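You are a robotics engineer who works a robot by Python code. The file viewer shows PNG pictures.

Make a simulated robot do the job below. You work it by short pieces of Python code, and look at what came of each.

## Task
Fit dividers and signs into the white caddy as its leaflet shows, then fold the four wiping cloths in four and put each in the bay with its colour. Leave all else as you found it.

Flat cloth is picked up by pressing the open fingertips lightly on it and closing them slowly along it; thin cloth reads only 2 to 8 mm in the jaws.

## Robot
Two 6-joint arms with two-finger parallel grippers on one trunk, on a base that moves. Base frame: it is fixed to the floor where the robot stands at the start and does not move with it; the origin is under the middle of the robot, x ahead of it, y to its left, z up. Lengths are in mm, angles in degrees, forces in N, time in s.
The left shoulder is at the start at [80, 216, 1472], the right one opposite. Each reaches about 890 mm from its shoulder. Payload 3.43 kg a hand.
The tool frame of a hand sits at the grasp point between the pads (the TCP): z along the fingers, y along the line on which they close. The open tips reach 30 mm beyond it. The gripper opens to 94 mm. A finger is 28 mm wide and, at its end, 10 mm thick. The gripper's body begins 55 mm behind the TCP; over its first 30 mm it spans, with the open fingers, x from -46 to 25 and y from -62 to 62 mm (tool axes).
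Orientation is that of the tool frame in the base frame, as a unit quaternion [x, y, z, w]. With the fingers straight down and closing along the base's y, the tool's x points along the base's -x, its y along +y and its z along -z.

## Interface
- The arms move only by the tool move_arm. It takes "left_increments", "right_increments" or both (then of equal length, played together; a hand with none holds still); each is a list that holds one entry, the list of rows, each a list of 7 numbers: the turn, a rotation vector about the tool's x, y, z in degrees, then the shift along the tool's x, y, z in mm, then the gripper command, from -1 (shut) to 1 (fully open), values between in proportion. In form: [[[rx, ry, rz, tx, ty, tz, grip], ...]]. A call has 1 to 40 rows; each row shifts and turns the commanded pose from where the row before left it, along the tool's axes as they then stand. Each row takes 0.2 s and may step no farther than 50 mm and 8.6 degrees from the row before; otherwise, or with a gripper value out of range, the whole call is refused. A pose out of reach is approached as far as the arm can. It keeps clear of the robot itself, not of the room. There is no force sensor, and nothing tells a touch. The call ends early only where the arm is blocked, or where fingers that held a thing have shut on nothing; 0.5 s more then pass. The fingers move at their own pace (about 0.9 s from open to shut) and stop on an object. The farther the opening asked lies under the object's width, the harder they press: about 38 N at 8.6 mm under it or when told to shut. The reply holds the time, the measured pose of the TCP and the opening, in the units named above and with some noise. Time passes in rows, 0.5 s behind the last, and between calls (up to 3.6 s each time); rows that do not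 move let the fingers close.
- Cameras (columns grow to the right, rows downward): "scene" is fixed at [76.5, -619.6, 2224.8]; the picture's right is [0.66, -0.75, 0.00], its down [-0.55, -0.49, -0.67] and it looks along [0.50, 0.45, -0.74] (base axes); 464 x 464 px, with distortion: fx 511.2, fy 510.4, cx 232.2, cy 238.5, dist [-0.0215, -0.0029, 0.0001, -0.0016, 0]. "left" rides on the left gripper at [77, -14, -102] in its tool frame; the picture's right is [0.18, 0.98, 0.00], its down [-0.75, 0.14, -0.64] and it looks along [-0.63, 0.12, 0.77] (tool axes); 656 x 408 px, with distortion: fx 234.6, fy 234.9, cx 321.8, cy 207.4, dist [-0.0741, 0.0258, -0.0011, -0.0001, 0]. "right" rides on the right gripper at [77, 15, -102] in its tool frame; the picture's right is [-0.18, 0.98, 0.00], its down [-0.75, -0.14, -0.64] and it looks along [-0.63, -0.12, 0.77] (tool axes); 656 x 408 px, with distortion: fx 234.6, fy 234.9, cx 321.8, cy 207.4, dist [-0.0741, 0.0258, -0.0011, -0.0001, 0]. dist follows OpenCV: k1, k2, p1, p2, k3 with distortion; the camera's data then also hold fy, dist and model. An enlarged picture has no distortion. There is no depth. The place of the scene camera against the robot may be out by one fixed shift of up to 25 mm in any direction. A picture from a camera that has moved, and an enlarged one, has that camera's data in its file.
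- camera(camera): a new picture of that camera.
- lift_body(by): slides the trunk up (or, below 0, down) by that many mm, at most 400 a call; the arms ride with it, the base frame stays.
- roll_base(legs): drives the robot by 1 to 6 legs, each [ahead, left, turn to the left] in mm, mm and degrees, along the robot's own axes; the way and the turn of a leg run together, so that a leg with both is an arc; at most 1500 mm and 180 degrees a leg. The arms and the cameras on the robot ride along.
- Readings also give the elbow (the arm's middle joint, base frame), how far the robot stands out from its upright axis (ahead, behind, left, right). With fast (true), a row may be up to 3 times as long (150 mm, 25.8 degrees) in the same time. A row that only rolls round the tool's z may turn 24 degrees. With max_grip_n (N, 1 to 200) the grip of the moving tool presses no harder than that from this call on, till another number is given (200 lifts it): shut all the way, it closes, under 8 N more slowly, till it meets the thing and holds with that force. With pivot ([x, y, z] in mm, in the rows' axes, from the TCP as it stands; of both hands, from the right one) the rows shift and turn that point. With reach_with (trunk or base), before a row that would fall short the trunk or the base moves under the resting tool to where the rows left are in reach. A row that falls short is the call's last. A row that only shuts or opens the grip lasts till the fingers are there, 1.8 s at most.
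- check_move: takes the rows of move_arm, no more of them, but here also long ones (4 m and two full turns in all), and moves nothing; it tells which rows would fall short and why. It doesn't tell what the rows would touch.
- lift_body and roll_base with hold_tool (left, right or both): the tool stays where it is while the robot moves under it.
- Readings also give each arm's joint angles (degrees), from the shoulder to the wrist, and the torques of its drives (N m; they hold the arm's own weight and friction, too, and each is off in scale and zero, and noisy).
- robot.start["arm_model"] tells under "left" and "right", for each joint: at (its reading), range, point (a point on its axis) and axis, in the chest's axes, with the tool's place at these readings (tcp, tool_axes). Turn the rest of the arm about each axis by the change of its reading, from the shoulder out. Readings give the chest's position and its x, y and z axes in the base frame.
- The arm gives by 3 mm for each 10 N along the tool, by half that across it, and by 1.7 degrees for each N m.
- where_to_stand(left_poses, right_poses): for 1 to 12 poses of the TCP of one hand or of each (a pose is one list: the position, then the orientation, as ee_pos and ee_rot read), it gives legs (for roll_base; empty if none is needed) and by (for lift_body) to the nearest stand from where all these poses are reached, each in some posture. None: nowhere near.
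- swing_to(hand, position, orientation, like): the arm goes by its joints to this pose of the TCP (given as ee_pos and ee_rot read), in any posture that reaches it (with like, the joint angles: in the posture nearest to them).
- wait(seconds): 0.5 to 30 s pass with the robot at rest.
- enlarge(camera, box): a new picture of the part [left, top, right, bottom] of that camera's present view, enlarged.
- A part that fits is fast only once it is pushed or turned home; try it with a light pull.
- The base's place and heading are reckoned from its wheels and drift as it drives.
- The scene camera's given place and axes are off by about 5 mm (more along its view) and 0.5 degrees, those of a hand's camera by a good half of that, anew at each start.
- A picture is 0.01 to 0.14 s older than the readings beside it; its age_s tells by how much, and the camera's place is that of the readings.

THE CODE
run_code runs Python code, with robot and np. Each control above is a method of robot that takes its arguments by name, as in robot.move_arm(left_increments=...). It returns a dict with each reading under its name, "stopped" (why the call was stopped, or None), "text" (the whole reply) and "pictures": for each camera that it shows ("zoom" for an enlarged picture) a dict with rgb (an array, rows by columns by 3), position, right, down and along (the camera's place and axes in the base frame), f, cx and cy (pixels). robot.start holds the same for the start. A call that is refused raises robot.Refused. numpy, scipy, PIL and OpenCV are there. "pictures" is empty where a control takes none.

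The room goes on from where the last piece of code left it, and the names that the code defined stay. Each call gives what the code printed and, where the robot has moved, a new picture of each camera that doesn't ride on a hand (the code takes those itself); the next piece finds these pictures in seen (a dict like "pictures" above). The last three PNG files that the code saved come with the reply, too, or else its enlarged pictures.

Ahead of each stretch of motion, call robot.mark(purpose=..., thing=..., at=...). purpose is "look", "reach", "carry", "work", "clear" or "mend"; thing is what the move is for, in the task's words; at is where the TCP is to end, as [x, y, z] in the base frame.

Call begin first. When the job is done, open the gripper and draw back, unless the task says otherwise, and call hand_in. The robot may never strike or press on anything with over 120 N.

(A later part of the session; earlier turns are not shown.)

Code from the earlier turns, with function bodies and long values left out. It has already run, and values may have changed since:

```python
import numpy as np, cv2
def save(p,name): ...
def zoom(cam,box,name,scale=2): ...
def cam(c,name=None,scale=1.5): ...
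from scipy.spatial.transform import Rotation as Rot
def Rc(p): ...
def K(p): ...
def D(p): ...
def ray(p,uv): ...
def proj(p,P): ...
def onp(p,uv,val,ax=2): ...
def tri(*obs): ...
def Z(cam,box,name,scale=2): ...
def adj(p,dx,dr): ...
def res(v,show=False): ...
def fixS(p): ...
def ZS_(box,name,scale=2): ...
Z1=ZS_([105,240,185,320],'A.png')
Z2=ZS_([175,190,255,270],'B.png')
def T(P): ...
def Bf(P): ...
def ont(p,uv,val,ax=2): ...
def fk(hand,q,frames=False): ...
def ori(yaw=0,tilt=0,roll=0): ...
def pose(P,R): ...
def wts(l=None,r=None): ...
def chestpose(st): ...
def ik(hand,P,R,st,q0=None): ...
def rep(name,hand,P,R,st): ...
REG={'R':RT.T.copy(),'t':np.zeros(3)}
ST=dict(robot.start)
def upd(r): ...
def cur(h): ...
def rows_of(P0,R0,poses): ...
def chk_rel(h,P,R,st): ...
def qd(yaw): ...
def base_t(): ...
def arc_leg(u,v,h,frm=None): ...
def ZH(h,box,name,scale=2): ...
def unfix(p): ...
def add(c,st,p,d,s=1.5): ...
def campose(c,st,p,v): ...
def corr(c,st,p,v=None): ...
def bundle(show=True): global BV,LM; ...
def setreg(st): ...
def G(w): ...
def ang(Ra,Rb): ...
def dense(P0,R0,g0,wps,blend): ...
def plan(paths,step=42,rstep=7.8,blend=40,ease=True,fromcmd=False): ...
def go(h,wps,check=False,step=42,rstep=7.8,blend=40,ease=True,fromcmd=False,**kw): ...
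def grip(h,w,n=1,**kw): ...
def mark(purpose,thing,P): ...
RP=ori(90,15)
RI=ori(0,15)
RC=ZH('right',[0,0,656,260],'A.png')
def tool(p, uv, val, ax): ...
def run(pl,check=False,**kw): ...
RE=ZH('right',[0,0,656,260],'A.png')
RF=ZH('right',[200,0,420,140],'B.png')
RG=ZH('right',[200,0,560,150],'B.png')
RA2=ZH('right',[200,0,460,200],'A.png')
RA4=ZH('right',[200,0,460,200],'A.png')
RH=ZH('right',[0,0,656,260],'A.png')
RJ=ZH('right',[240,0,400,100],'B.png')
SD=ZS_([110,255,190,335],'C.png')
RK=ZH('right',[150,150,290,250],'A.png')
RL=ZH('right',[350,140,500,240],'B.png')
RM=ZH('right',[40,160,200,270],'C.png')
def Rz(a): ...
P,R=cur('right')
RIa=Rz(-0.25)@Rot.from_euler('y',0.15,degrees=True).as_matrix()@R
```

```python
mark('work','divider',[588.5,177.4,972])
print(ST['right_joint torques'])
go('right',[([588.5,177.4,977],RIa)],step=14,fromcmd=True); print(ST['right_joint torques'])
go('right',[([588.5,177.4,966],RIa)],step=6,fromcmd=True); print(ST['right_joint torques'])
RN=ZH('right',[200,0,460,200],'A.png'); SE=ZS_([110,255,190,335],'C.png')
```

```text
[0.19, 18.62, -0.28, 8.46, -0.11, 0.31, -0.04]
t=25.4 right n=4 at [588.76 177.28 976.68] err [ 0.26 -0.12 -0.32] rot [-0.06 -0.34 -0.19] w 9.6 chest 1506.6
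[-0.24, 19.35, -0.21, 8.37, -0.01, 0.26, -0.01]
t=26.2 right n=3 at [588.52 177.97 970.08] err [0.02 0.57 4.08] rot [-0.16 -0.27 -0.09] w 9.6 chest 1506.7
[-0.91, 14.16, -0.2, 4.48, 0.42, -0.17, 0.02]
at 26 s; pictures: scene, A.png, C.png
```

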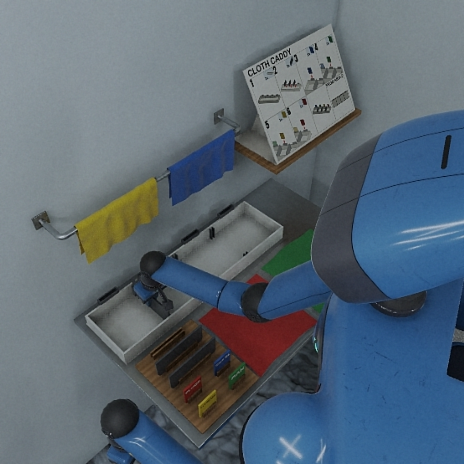

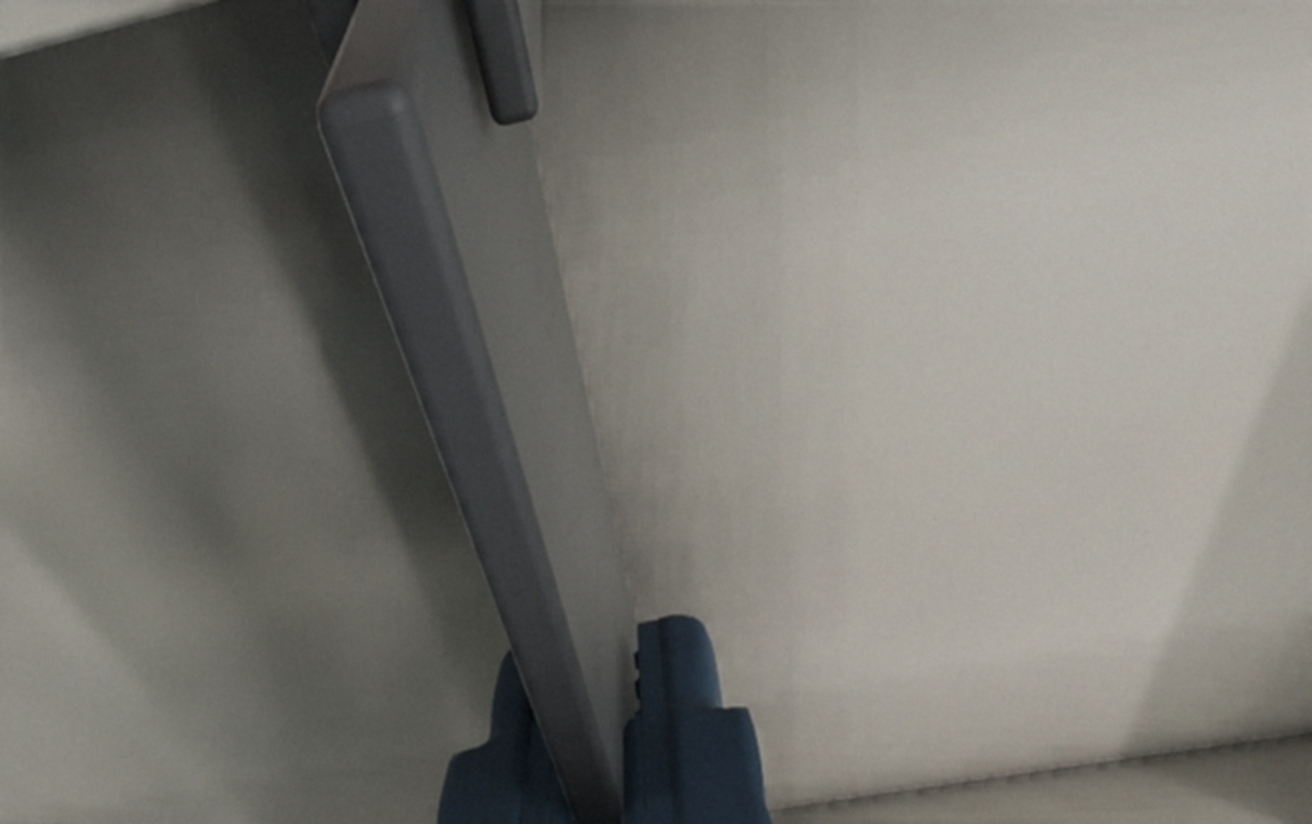

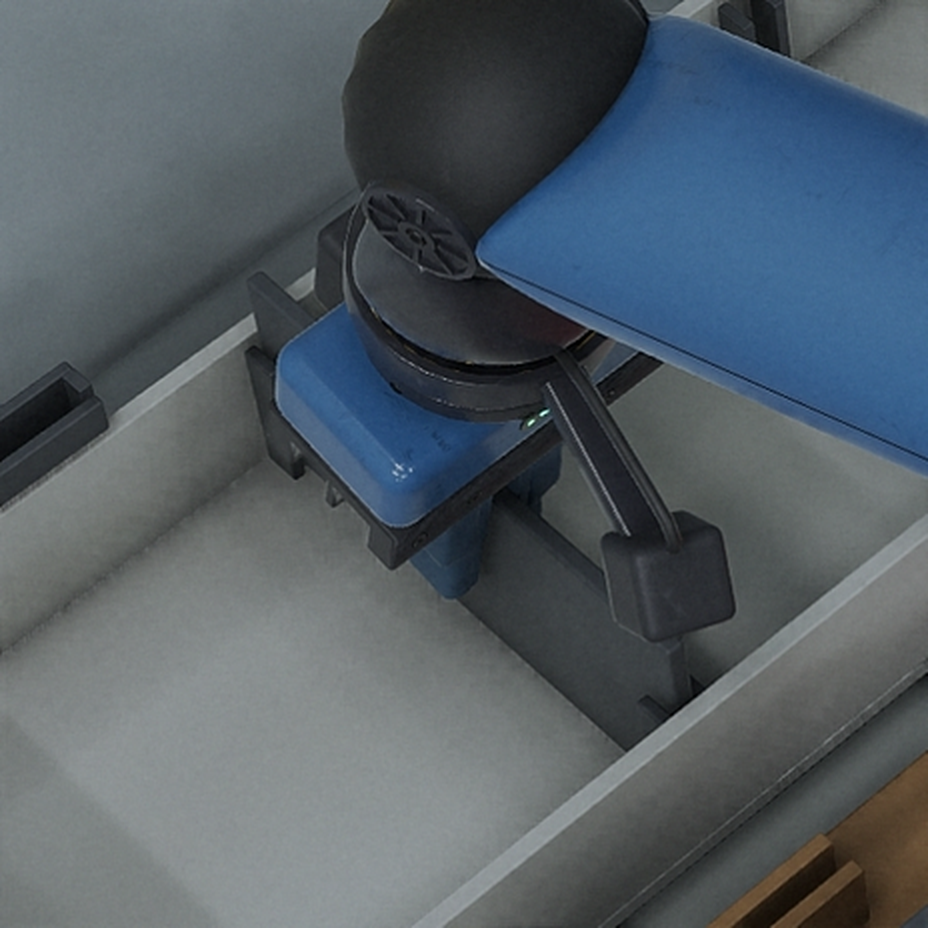

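```python
go('right',[([588.5,177.4,961],RIa)],step=5,fromcmd=True); print(ST['right_joint torques'])
go('right',[([588.5,177.4,972.5],RIa)],step=8,fromcmd=True); print(ST['right_joint torques'])
RO=ZH('right',[200,0,460,200],'A.png')
def diffshift(a,b,box):
    A=cv2.cvtColor(a['rgb'],cv2.COLOR_RGB2GRAY)[box[1]:box[3],box[0]:box[2]].astype(np.float32);Bq=cv2.cvtColor(b['rgb'],cv2.COLOR_RGB2GRAY)[box[1]:box[3],box[0]:box[2]].astype(np.float32)
    A=cv2.GaussianBlur(A,(0,0),2);Bq=cv2.GaussianBlur(Bq,(0,0),2);M=np.eye(2,3,dtype=np.float32)
    try: cv2.findTransformECC(A,Bq,M,cv2.MOTION_TRANSLATION,(3,100,1e-6),None,5)
    except Exception as e: return None
    return M[:,2]
print('rib shift',diffshift(RN,RO,(470,60,560,150)),'plate shift',diffshift(RN,RO,(300,60,430,180)))
```

```text
t=26.8 right n=2 at [588.12 177.95 970.08] err [-0.38  0.55  9.08] rot [ 0.   -0.27 -0.09] w 9.6 chest 1506.8
[-1.13, 9.55, -0.21, 1.73, 0.46, -0.23, 0.03]
t=27.9 right n=3 at [588.29 176.86 971.68] err [-0.21 -0.54 -0.82] rot [-0.16 -0.27 -0.09] w 9.6 chest 1506.5
[-0.34, 18.75, -0.09, 8.44, -0.01, 0.32, -0.05]
rib shift [2.1 9.4] plate shift [-0.2  1.2]
at 28 s; pictures: scene, A.png
```

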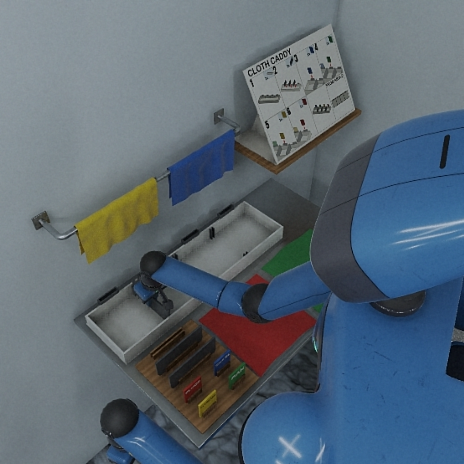

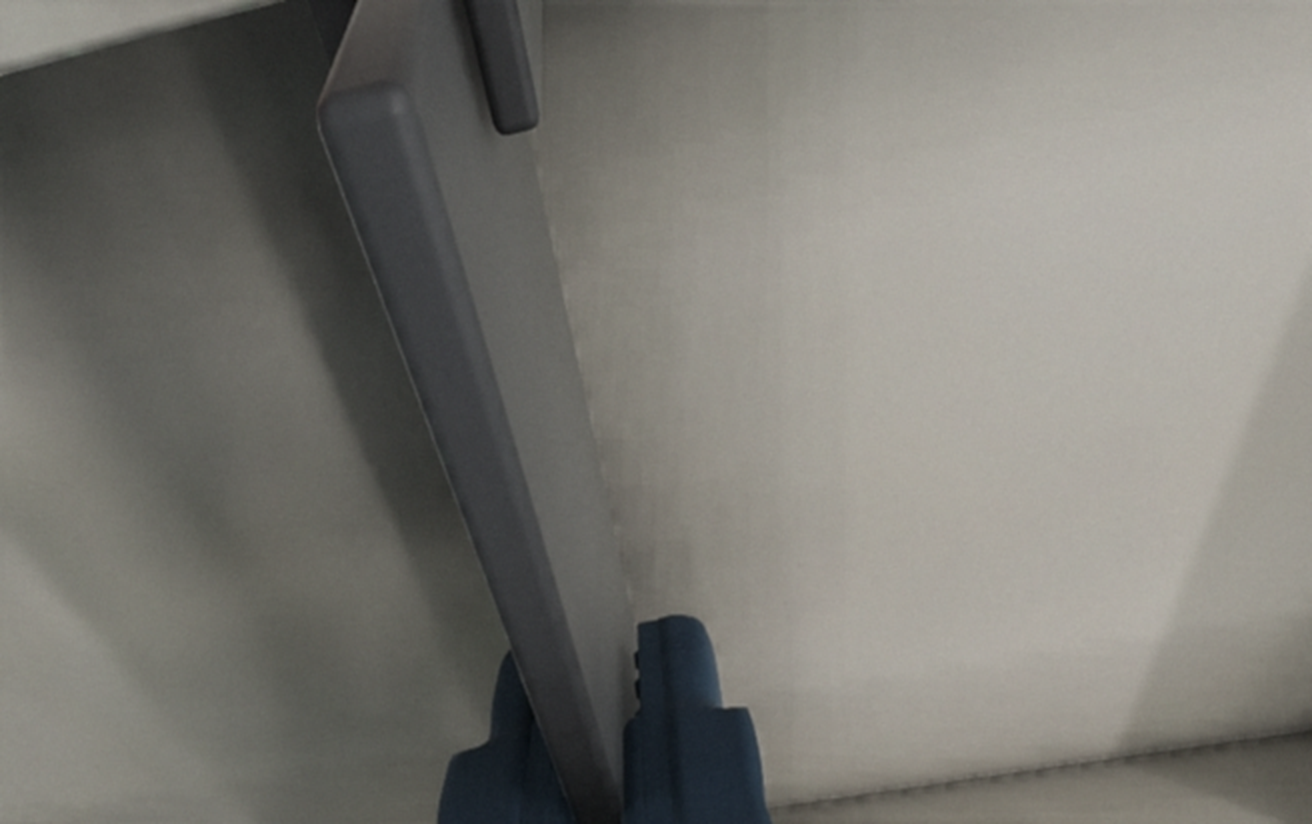

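```python
mark('work','divider',[588.5,177.4,970])
go('right',[([588.5,177.4,1022],RIa)],step=25,fromcmd=True); print(ST['right_joint torques'])
go('right',[([588.5,177.4,980],RIa)],step=16,fromcmd=True); print(ST['right_joint torques'])
go('right',[([588.5,177.4,951],RIa)],step=7,fromcmd=True); print(ST['right_joint torques'])
RN2=ZH('right',[200,0,460,200],'A.png')
print('vs first press: rib',diffshift(RN,RN2,(470,60,560,150)),'plate',diffshift(RN,RN2,(300,60,430,180)))
```

```text
t=28.9 right n=3 at [ 588.79  176.78 1022.18] err [ 0.29 -0.62  0.18] rot [-0.16 -0.27 -0.09] w 9.6 chest 1506.5
[-0.21, 19.53, -0.08, 8.11, -0.02, 0.31, -0.03]
t=30.0 right n=4 at [588.44 177.57 979.78] err [-0.06  0.17 -0.22] rot [-0.15 -0.26 -0.18] w 9.6 chest 1506.6
[-0.13, 18.76, -0.1, 8.75, 0.06, 0.27, -0.01]
t=31.4 right n=6 at [587.6  178.32 968.98] err [-0.9   0.92 17.98] rot [ 0.99 -0.24 -0.09] w 10.0 chest 1506.9
[-1.25, 1.06, -0.26, -2.73, 0.84, -0.93, 0.08]
vs first press: rib [-12.    5.6] plate [-4.5 14.9]
at 31 s; pictures: scene, A.png
```

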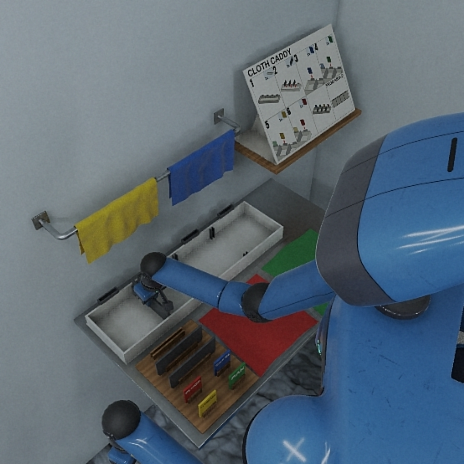

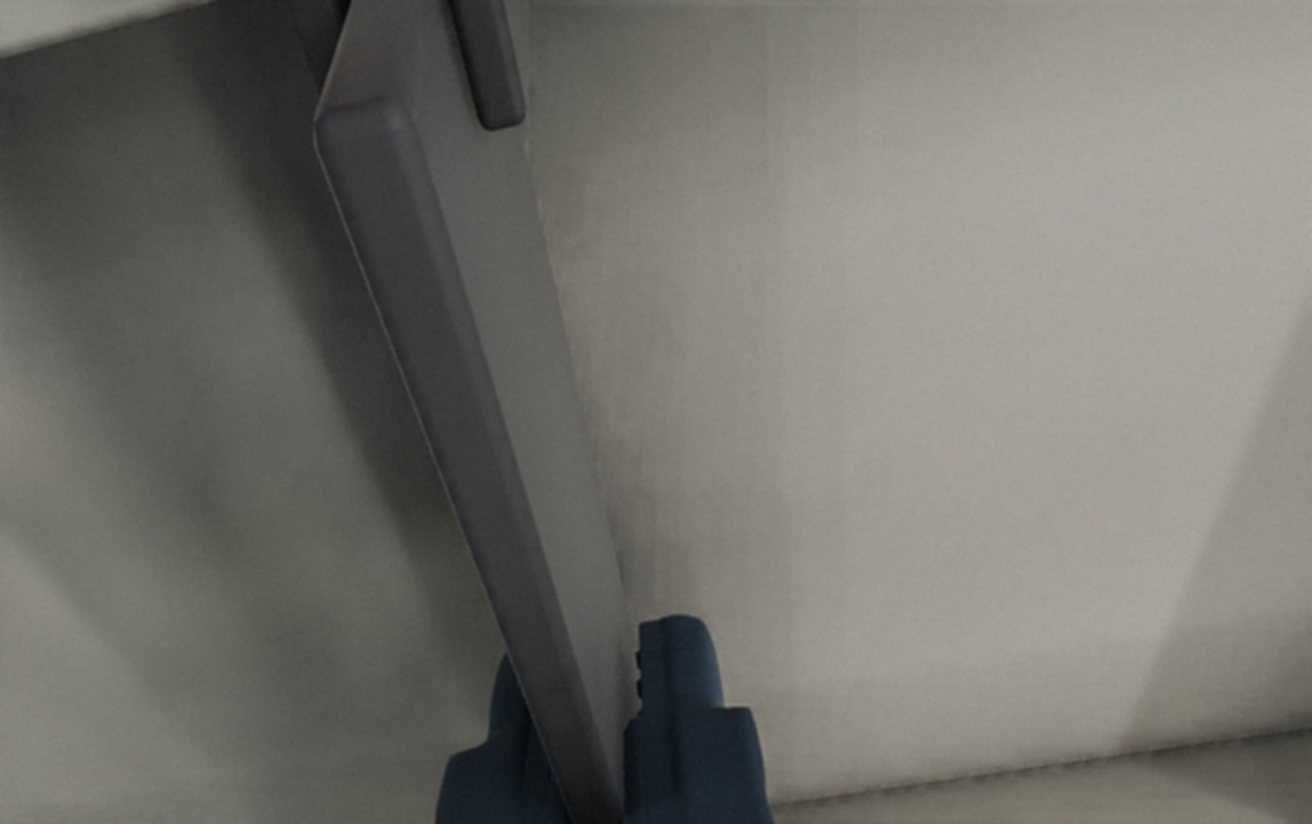

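```python
go('right',[([588.5,177.4,971.3],RIa)],step=10,fromcmd=True); print(ST['right_joint torques'])
RO2=ZH('right',[200,0,460,200],'A.png')
print('vs press: rib',diffshift(RN2,RO2,(450,60,560,150)),'plate',diffshift(RN2,RO2,(300,60,430,180)))
print('vs first pull: rib',diffshift(RO,RO2,(450,60,560,150)),'plate',diffshift(RO,RO2,(300,60,430,180)))
```

```text
t=32.6 right n=4 at [588.33 177.76 970.48] err [-0.17  0.36 -0.82] rot [-0.16 -0.27 -0.09] w 9.6 chest 1506.4
[-0.27, 18.47, -0.2, 8.39, 0.02, 0.28, -0.02]
vs press: rib [10.  -2.7] plate [-0.6  1.6]
vs first pull: rib [-3.1 -6.7] plate [-5. 15.]
at 33 s; pictures: scene, A.png
```

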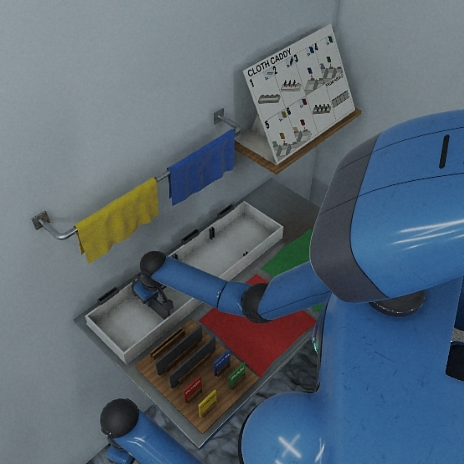

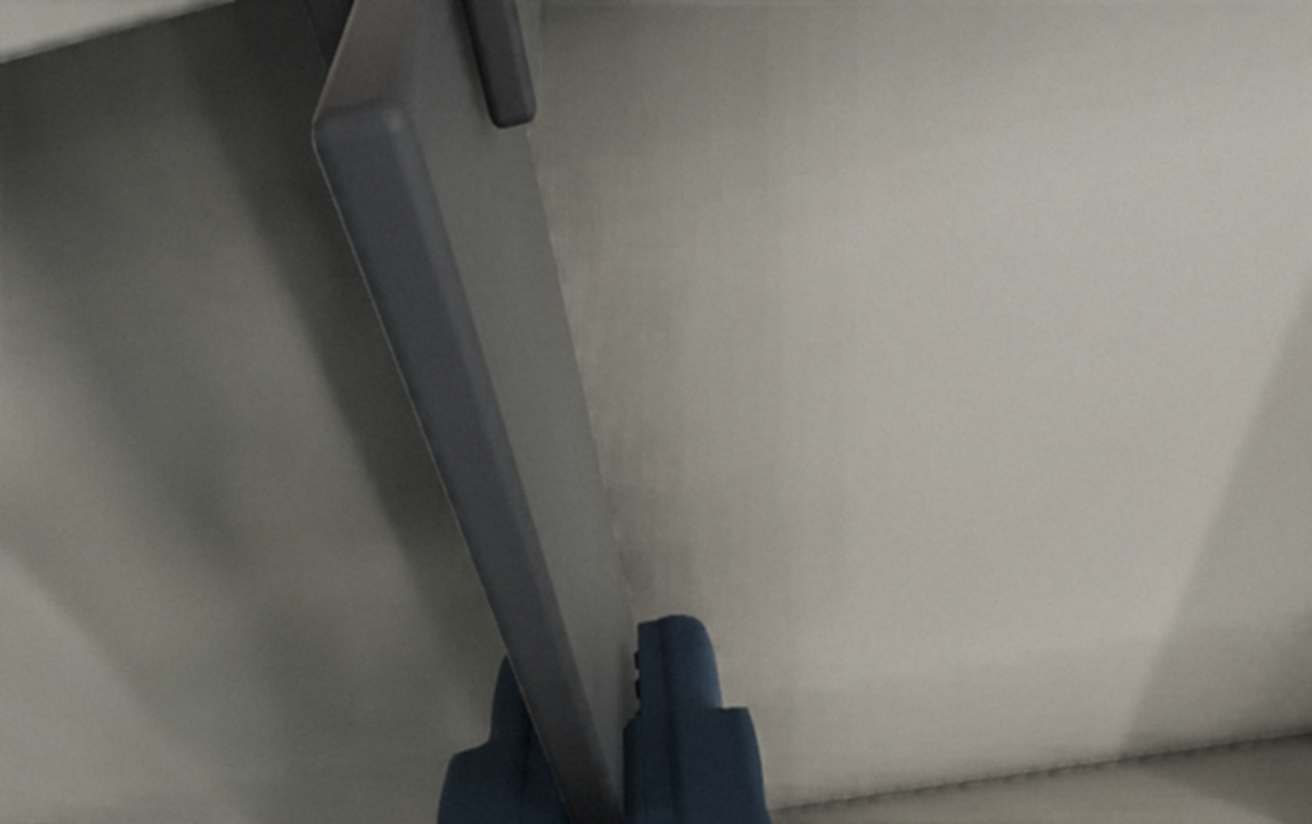

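```python
with np.printoptions(precision=2):
    print('floor corner',tri((corr('R',1,RL),(947,181)),(corr('R',1,RC),(349,400))), onp(corr('R',1,RL),(947,181),263.5,1), onp(corr('R',1,RL),(1092,428),263.5,1))
    print('rib2 bottom',tri((corr('R',1,RK),(657,350)),(corr('S',0,Z1),(819,307))),onp(corr('R',1,RK),(657,350),751.4,0),onp(corr('R',1,RK),(698,387),263,1))
    q=corr('R',1,RO2)
    print('floor line now',[onp(q,uv,263.3,1) for uv in [(790,807),(1311,732)]])
    q=corr('R',1,RN); P=REG['R']@RN['ee_pos']+REG['t']; print(P,'plate bottom',[onp(q,uv,P[0]-3.2,0) for uv in [(535,135),(633,600)]],'floor line',[onp(q,uv,263.3,1) for uv in [(790,807),(1311,735)]])
zoom('scene',[262,52,312,102],'A.png'); RQ=ZH('right',[250,0,360,70],'B.png')
```

```text
floor corner (array([388.37, 314.17, 864.24]), [1.3, 1.3]) [420.02 263.5  907.48] [419.47 263.5  958.37]
rib2 bottom (array([750.43, 251.98, 906.76]), [0.5, 0.5]) [751.4  252.36 906.03] [749.5  263.   906.53]
floor line now [array([557.58, 263.3 , 908.23]), array([437.1 , 263.3 , 908.57])]
[588.52 177.97 970.08] plate bottom [array([585.32, 120.33, 899.84]), array([585.32, 194.11, 904.85])] floor line [array([557.87, 263.3 , 907.86]), array([437.86, 263.3 , 909.04])]
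at 33 s; pictures: A.png, B.png
```

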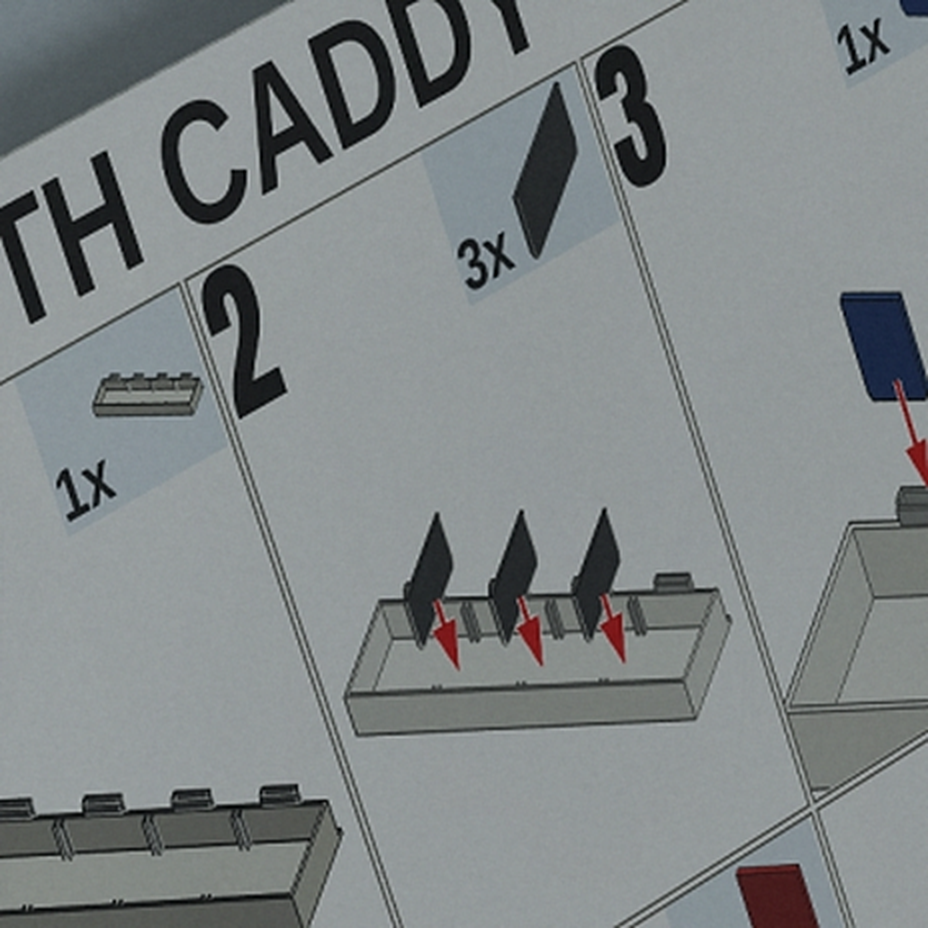

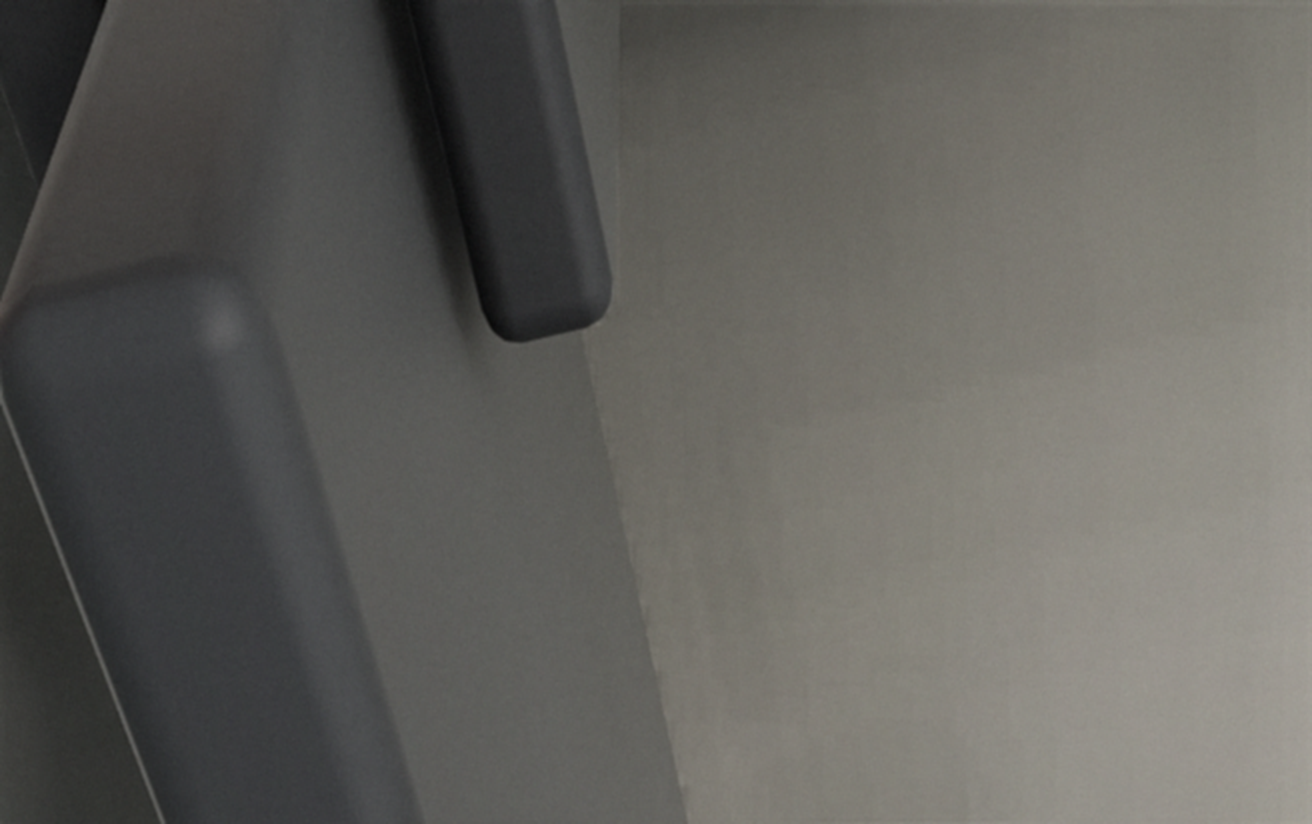

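```python
go('right',[([588.5,177.4,1021],RIa)],step=25,fromcmd=True)
for z,stp in ((973,16),(970.5,5),(968,5),(960,5)):
    go('right',[([588.5,177.4,z],RIa)],step=stp,fromcmd=True); print('   ',ST['right_joint torques'])
RN3=ZH('right',[200,0,460,200],None)
go('right',[([588.5,177.4,968.6],RIa)],step=5,fromcmd=True); print('   ',ST['right_joint torques'])
RO3=ZH('right',[200,0,460,200],'A.png')
print('vs press: rib',diffshift(RN3,RO3,(450,60,560,150)),'plate',diffshift(RN3,RO3,(300,60,430,180)))
```

```text
t=33.6 right n=3 at [ 588.29  176.76 1020.68] err [-0.21 -0.64 -0.32] rot [-0.16 -0.27 -0.09] w 9.6 chest 1506.5
t=35.6 right n=5 at [588.75 177.38 973.38] err [ 0.25 -0.02  0.38] rot [ 0.1  -0.33 -0.19] w 9.6 chest 1506.5
    [-0.45, 18.38, -0.33, 7.54, 0.18, -0.35, -0.03]
t=36.1 right n=1 at [588.64 177.58 970.88] err [0.14 0.18 0.38] rot [ 0.   -0.27 -0.09] w 9.6 chest 1506.6
    [-0.69, 17.66, -0.44, 7.35, 0.24, -0.38, -0.03]
t=36.6 right n=1 at [588.46 177.37 969.38] err [-0.04 -0.03  1.38] rot [ 0.33 -0.25 -0.17] w 9.6 chest 1506.6
    [-0.7, 16.92, -0.36, 6.8, 0.21, -0.33, -0.03]
t=37.4 right n=3 at [588.28 176.96 968.68] err [-0.22 -0.44  8.68] rot [ 0.75 -0.3  -0.27] w 9.6 chest 1506.8
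    [-0.44, 10.47, -0.12, 2.2, 0.37, -0.45, -0.01]
t=38.2 right n=3 at [588.57 177.07 968.98] err [ 0.07 -0.33  0.38] rot [ 0.51 -0.25 -0.1 ] w 9.6 chest 1506.4
    [0.61, 17.18, -0.16, 6.63, 0.15, -0.46, -0.05]
vs press: rib [ 3.2 -4.9] plate [-0.4 -0.5]
at 38 s; pictures: scene, A.png
```

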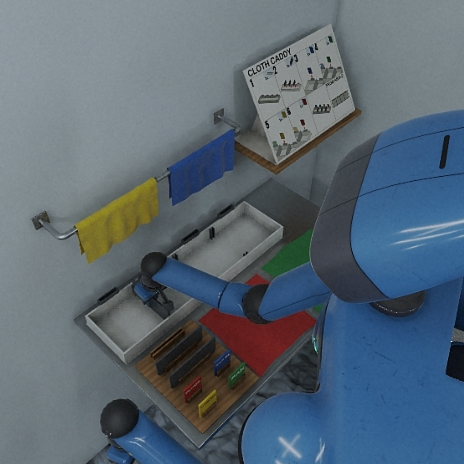

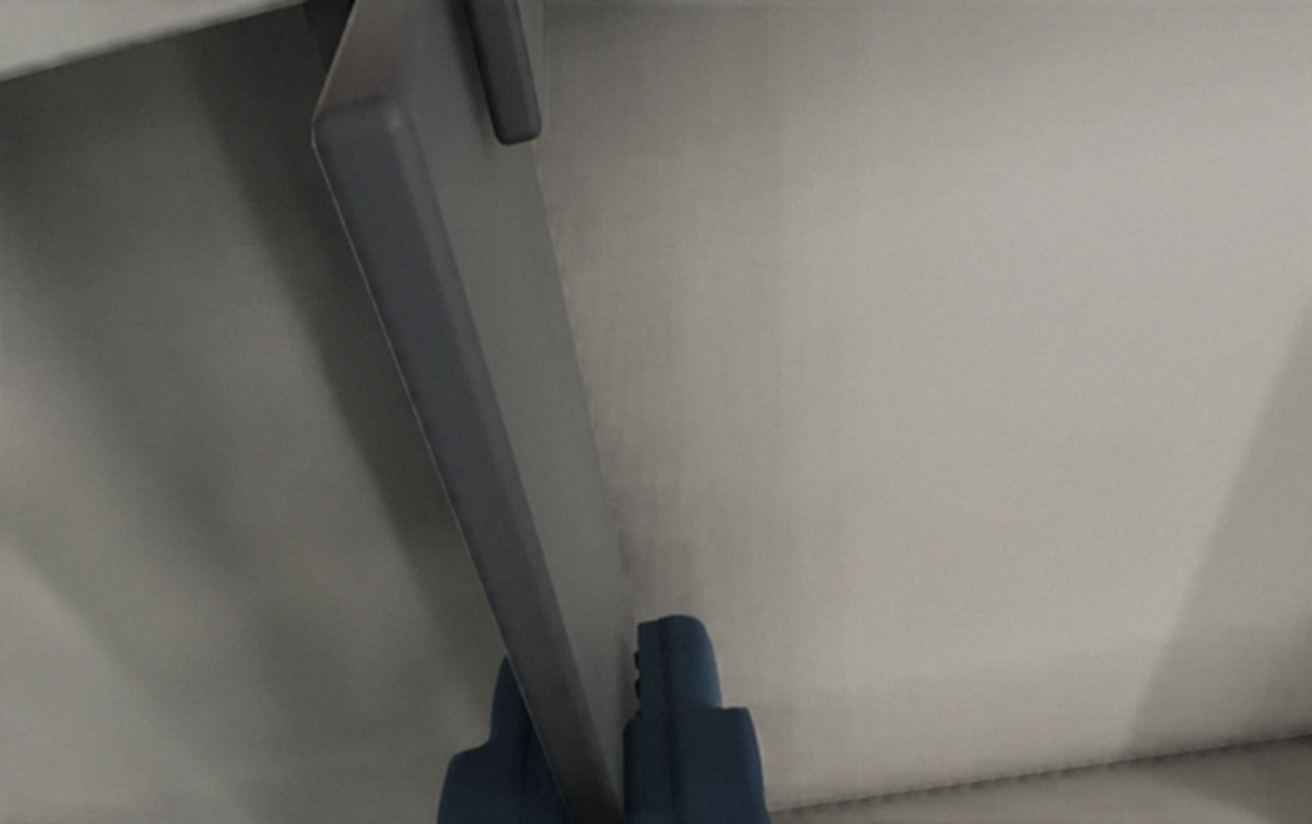

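```python
go('right',[([588.5,177.4,970.6],RIa)],step=5,fromcmd=True); print('   ',ST['right_joint torques'])
RO4=ZH('right',[200,0,460,200],'A.png')
print('vs eased: rib',diffshift(RO3,RO4,(450,60,560,170)),'plate',diffshift(RO3,RO4,(300,60,430,180)))
SE2=ZS_([110,255,190,335],'C.png')
print('caddy shift in scene',diffshift(SE,SE2,(20,350,130,480)),diffshift(SE,SE2,(780,830,920,920)))
```

```text
t=38.7 right n=1 at [588.85 177.39 969.48] err [ 0.35 -0.01 -1.12] rot [ 0.1  -0.33 -0.19] w 9.6 chest 1506.5
    [-0.41, 18.21, -0.32, 7.66, 0.27, -0.45, -0.07]
vs eased: rib [ 1.7 -8.2] plate [-0.2  0.2]
caddy shift in scene [ 0.  -0.1] [ 0.1 -0. ]
at 39 s; pictures: scene, A.png, C.png
```

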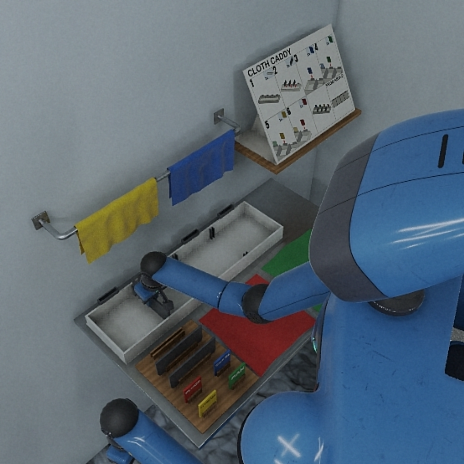

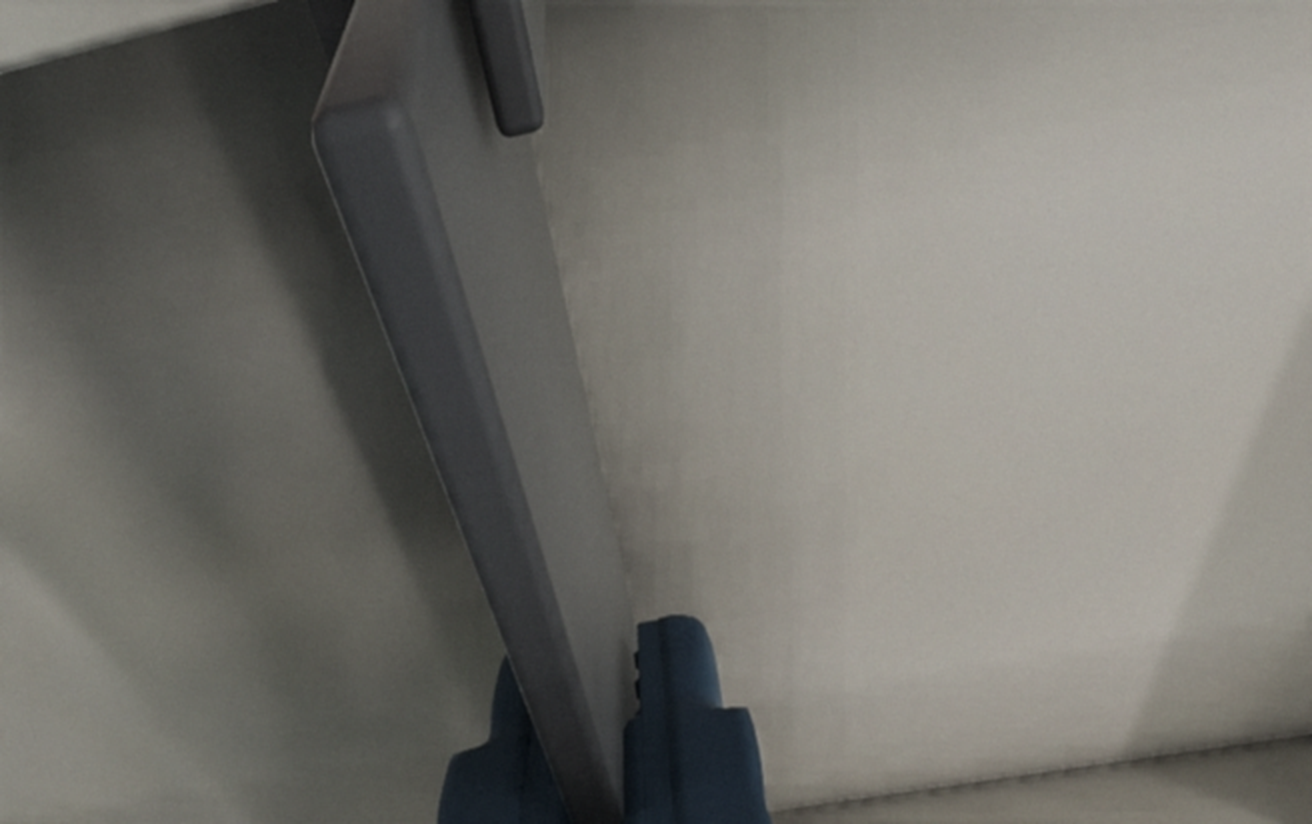

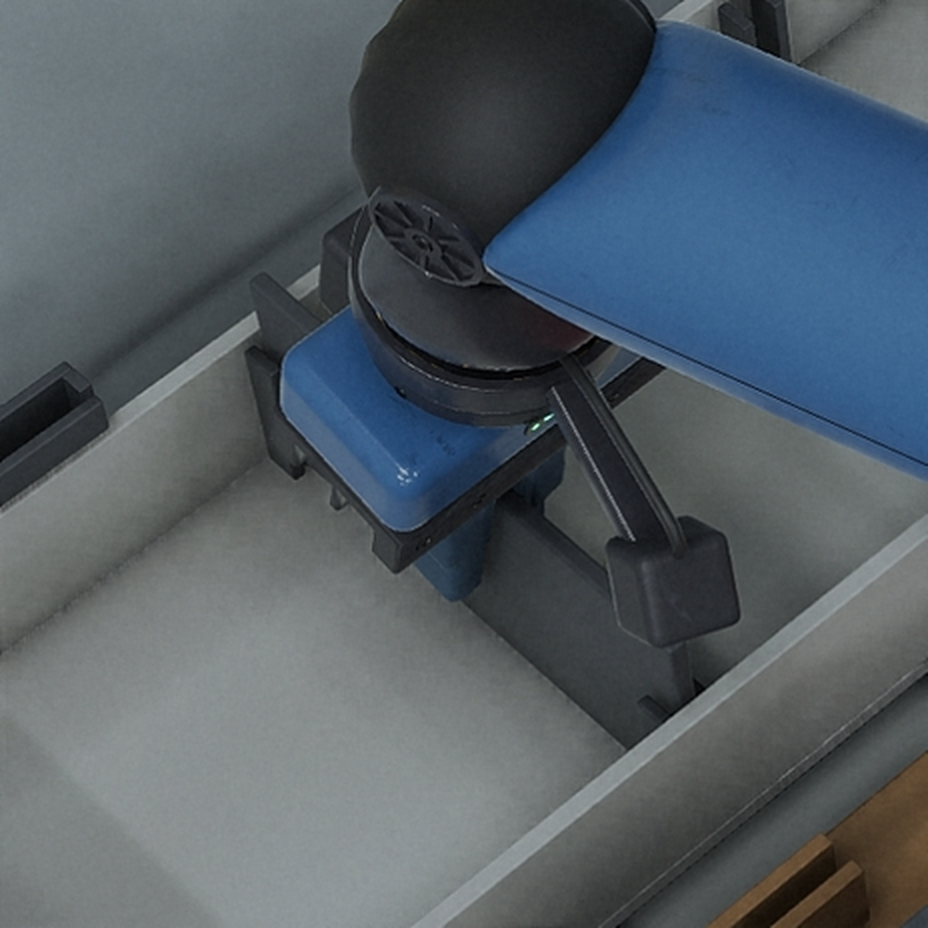

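```python
print(ST['robot x, y, heading'],ST['chest position'],ST['chest axes'])
mark('clear','divider',[588,170,1030])
go('right',[([588.5,177.4,967.5],RIa)],step=5,fromcmd=True)
grip('right',30)
mark('reach','divider',[536.3,-8.9,970])
go('right',[([588.5,177.4,1028],RIa),([575,120,1034],ori(25,15)),([536.3,-8.9,1028],RP)],blend=15)
RD2=ZH('right',[200,0,460,220],'A.png'); SF=ZS_([110,255,190,335],'C.png')
print(ST['robot x, y, heading'],ST['chest position'],ST['chest axes'])
```

```text
[533.9, -555.6, 106.4] [532.9, -555.1, 1506.5] [[-0.2796, 0.9601, -0.0012], [-0.9601, -0.2796, 0.0004], [0.0, 0.0013, 1.0]]
t=39.3 right n=1 at [588.87 177.19 969.28] err [ 0.37 -0.21  1.78] rot [ 0.33 -0.25 -0.17] w 9.6 chest 1506.6
t=40.1 right w 29.6 [588.6 176.1 967.7] None
t=43.5 right n=14 at [ 537.     -8.78 1026.88] err [ 0.7   0.12 -1.12] rot [ 0.48 -0.04 -0.05] w 29.6 chest 1506.5
[533.9, -555.6, 106.4] [532.8, -556.6, 1506.5] [[-0.2796, 0.9601, -0.0003], [-0.9601, -0.2796, 0.0], [-0.0001, 0.0003, 1.0]]
at 44 s; pictures: scene, A.png, C.png
```

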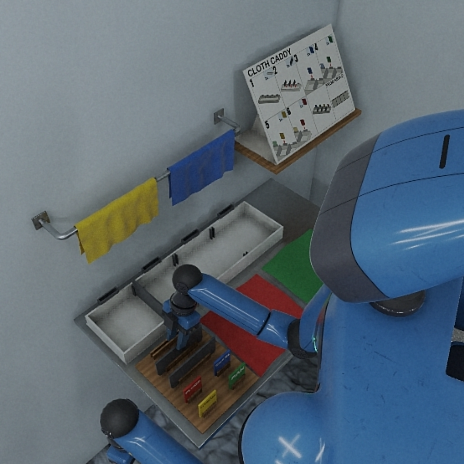

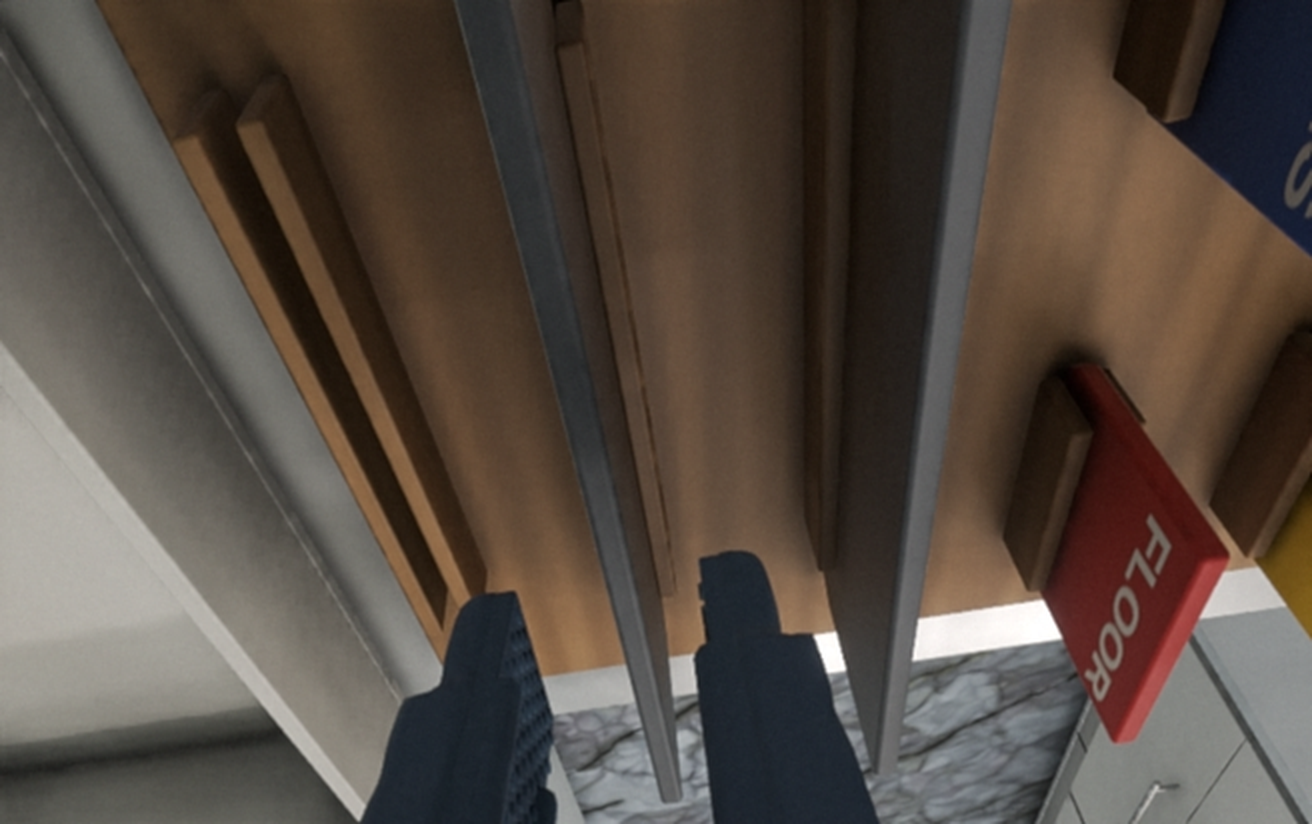

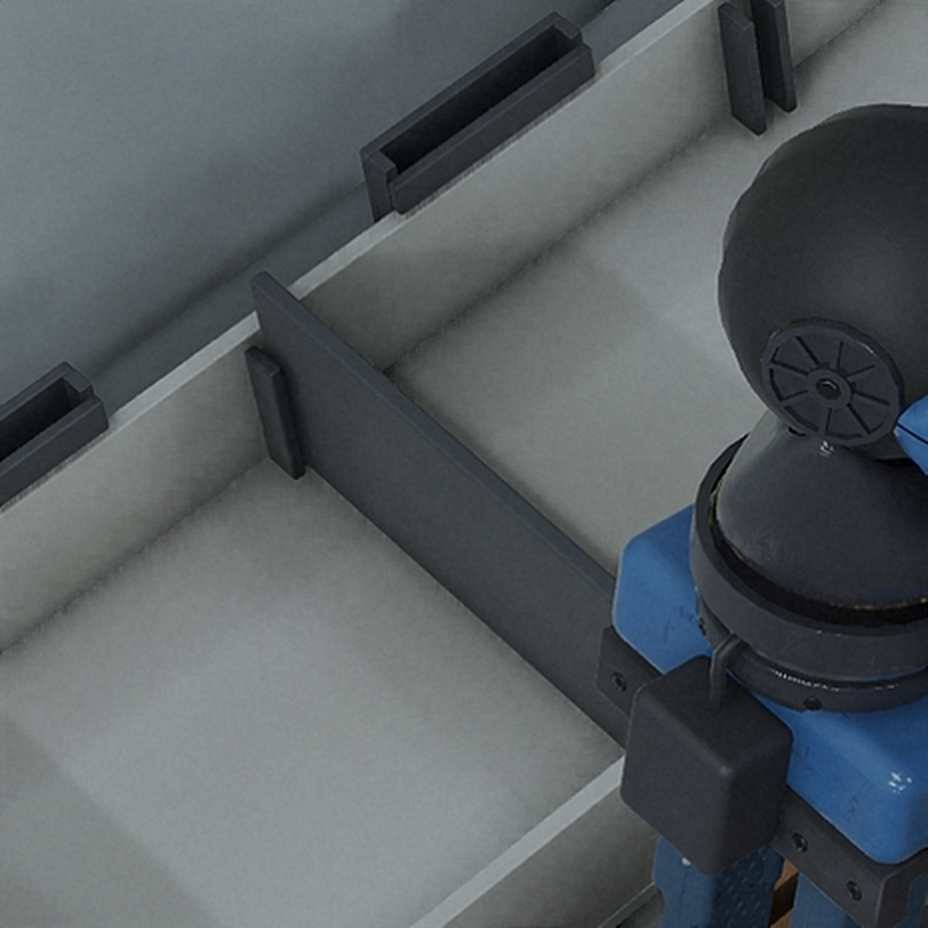

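```python
q=corr('R',1,RD2)
with np.printoptions(precision=2): e=[onp(q,uv,982) for uv in [(455,0),(510,0),(663,801),(682,800)]]; print(e, onp(q,(881,773),982))
vc=np.mean([x[1] for x in e]); uc=e[2][0]+84.7; print(uc,vc)
assert abs(vc+9)<2 and abs(uc-536.5)<3
go('right',[([uc,vc,970],RP)],step=25)
grip('right',0,max_grip_n=38)
RA5=ZH('right',[200,0,460,200],None); print(onp(corr('R',1,RA5),(364,92),982), cur('right')[0], diffshift(RA2,RA5,(300,60,430,180)))
mark('carry','divider',[756.5,177,970])
go('right',[([uc,vc,1058],RP),([590,20,1062],ori(70,15)),([756.5,125,1044],RI)],blend=12,step=36)
RH2=ZH('right',[0,0,656,260],'A.png'); RJ2=ZH('right',[240,0,400,100],'B.png')
```

```text
[array([613.24,  -6.79, 982.  ]), array([612.12, -12.63, 982.  ]), array([452.15,  -6.49, 982.  ]), array([451.41, -11.45, 982.  ])] [451.46 -62.94 982.  ]
536.8479238427434 -9.339846392672591
t=44.9 right n=4 at [536.95  -9.68 969.68] err [ 0.1  -0.34 -0.32] rot [0.01 0.29 0.01] w 29.6 chest 1506.6
t=45.6 right w 9.6 [536.9  -9.5 970.4] None
[621.  -10.4 982. ] [536.9  -9.5 970.4] [8.  0.4]
t=49.1 right n=15 at [ 755.85  126.21 1043.88] err [-0.65  1.21 -0.12] rot [0.03 0.   0.26] w 9.6 chest 1506.5
at 49 s; pictures: scene, A.png, B.png
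```

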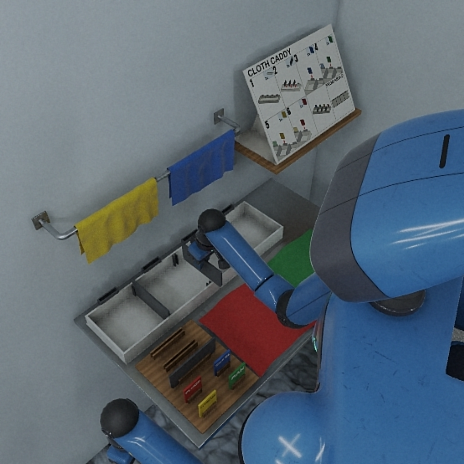

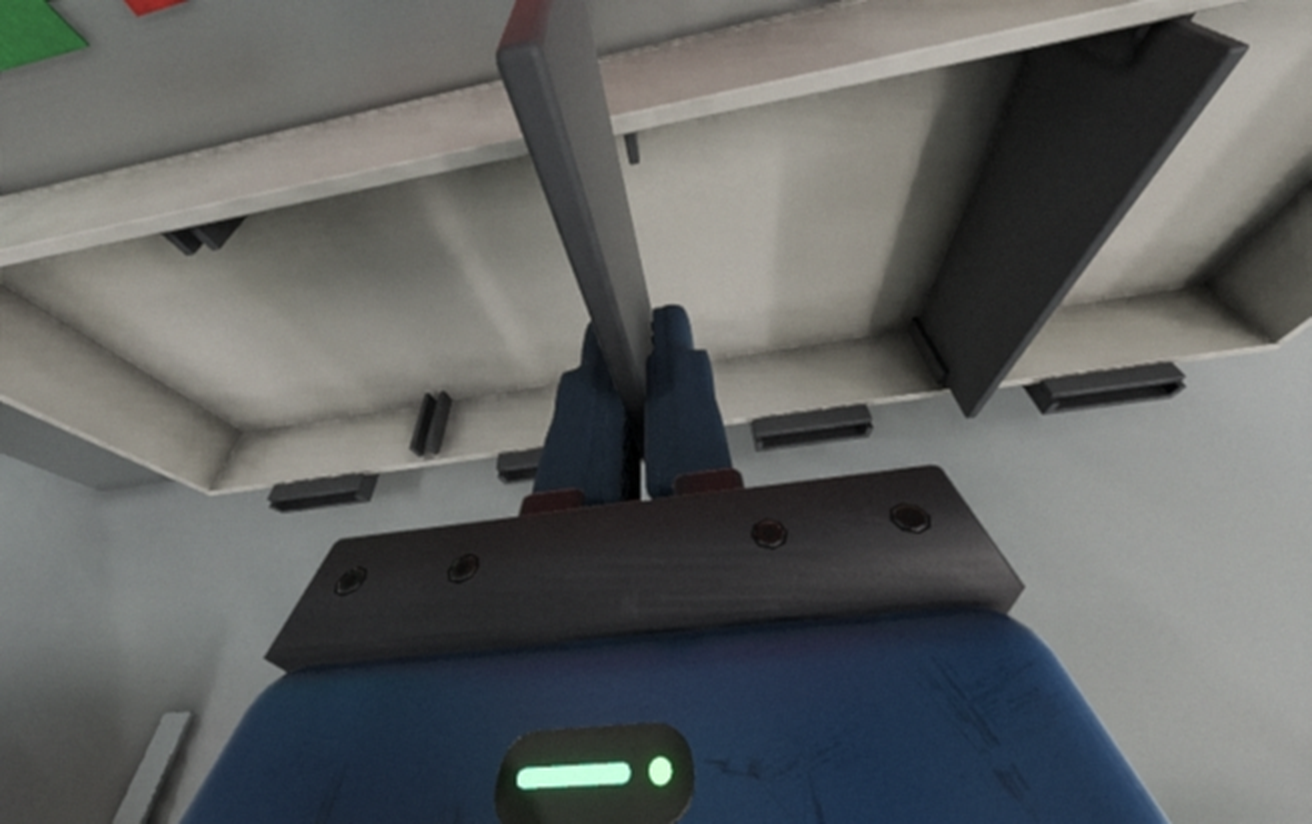

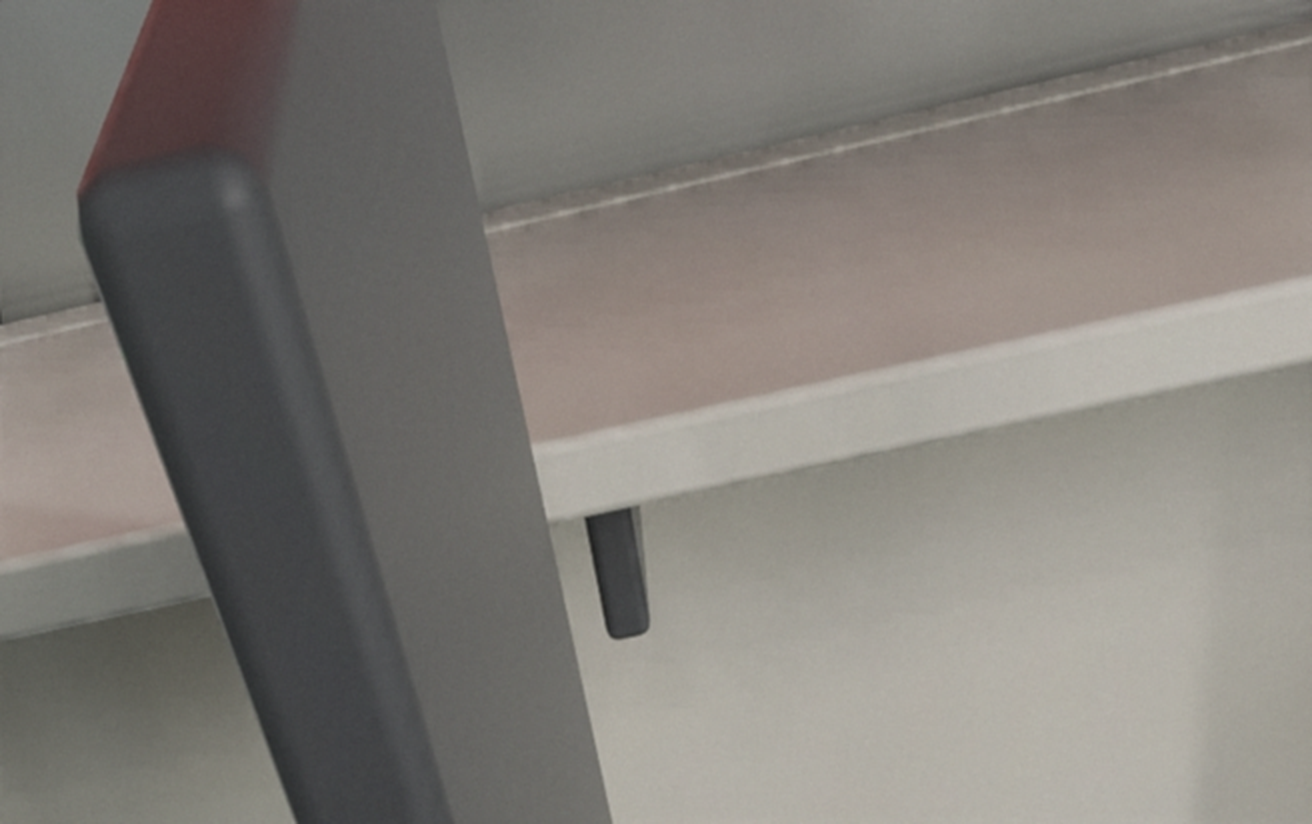

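```python
def div_target(RJx,ribpts,wallpts,botpts,endpt):
    qj=corr('R',1,RJx); P,R=cur('right'); zb=P[2]-(970.3-905.5); zt_=P[2]+(982-970.3)
    rib=np.mean([onp(qj,uv,955.2) for uv in ribpts],0); wall=np.mean([onp(qj,uv,959) for uv in wallpts],0)
    bot=np.mean([onp(qj,uv,zb+.7) for uv in botpts],0); end=onp(qj,endpt,zt_)
    with np.printoptions(precision=2): print('rib',rib,'wall',wall,'bot',bot,'end',end,'P',P,'rot',Rot.from_matrix(R@RI.T).as_rotvec(degrees=True))
    return P[0]+(rib[0]-bot[0])+1.7, P[1]+(wall[1]-end[1])+1.3
ut,vt=div_target(RJ2,[(584,517),(607,634)],[(560,522),(700,490)],[(436,0),(533,445),(610,823)],(173,166)); print(ut,vt)
P,R=cur('right'); RIb=Rz(-0.3)@R
go('right',[([ut,vt,1034],RIb),([ut,vt,1012],RIb)],step=20,blend=6); print(ST['right_joint torques'])
RN=ZH('right',[200,0,460,200],'A.png'); print('plate',diffshift(RA5,RN,(300,60,430,180)))
```

```text
rib [751.8   97.47 955.2 ] wall [747.69  91.04 959.  ] bot [752.86  79.05 979.78] end [ 754.98   41.05 1055.58] P [ 755.85  126.21 1043.88] rot [0.03 0.   0.26]
756.4895470302151 177.49424814041407
t=50.3 right n=5 at [ 756.48  176.83 1011.88] err [-0.01 -0.66 -0.12] rot [-0.15  0.05 -0.1 ] w 9.6 chest 1506.5
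[0.22, 18.03, -0.12, 8.63, 0.2, 0.44, -0.06]
plate None
at 50 s; pictures: scene, A.png
```

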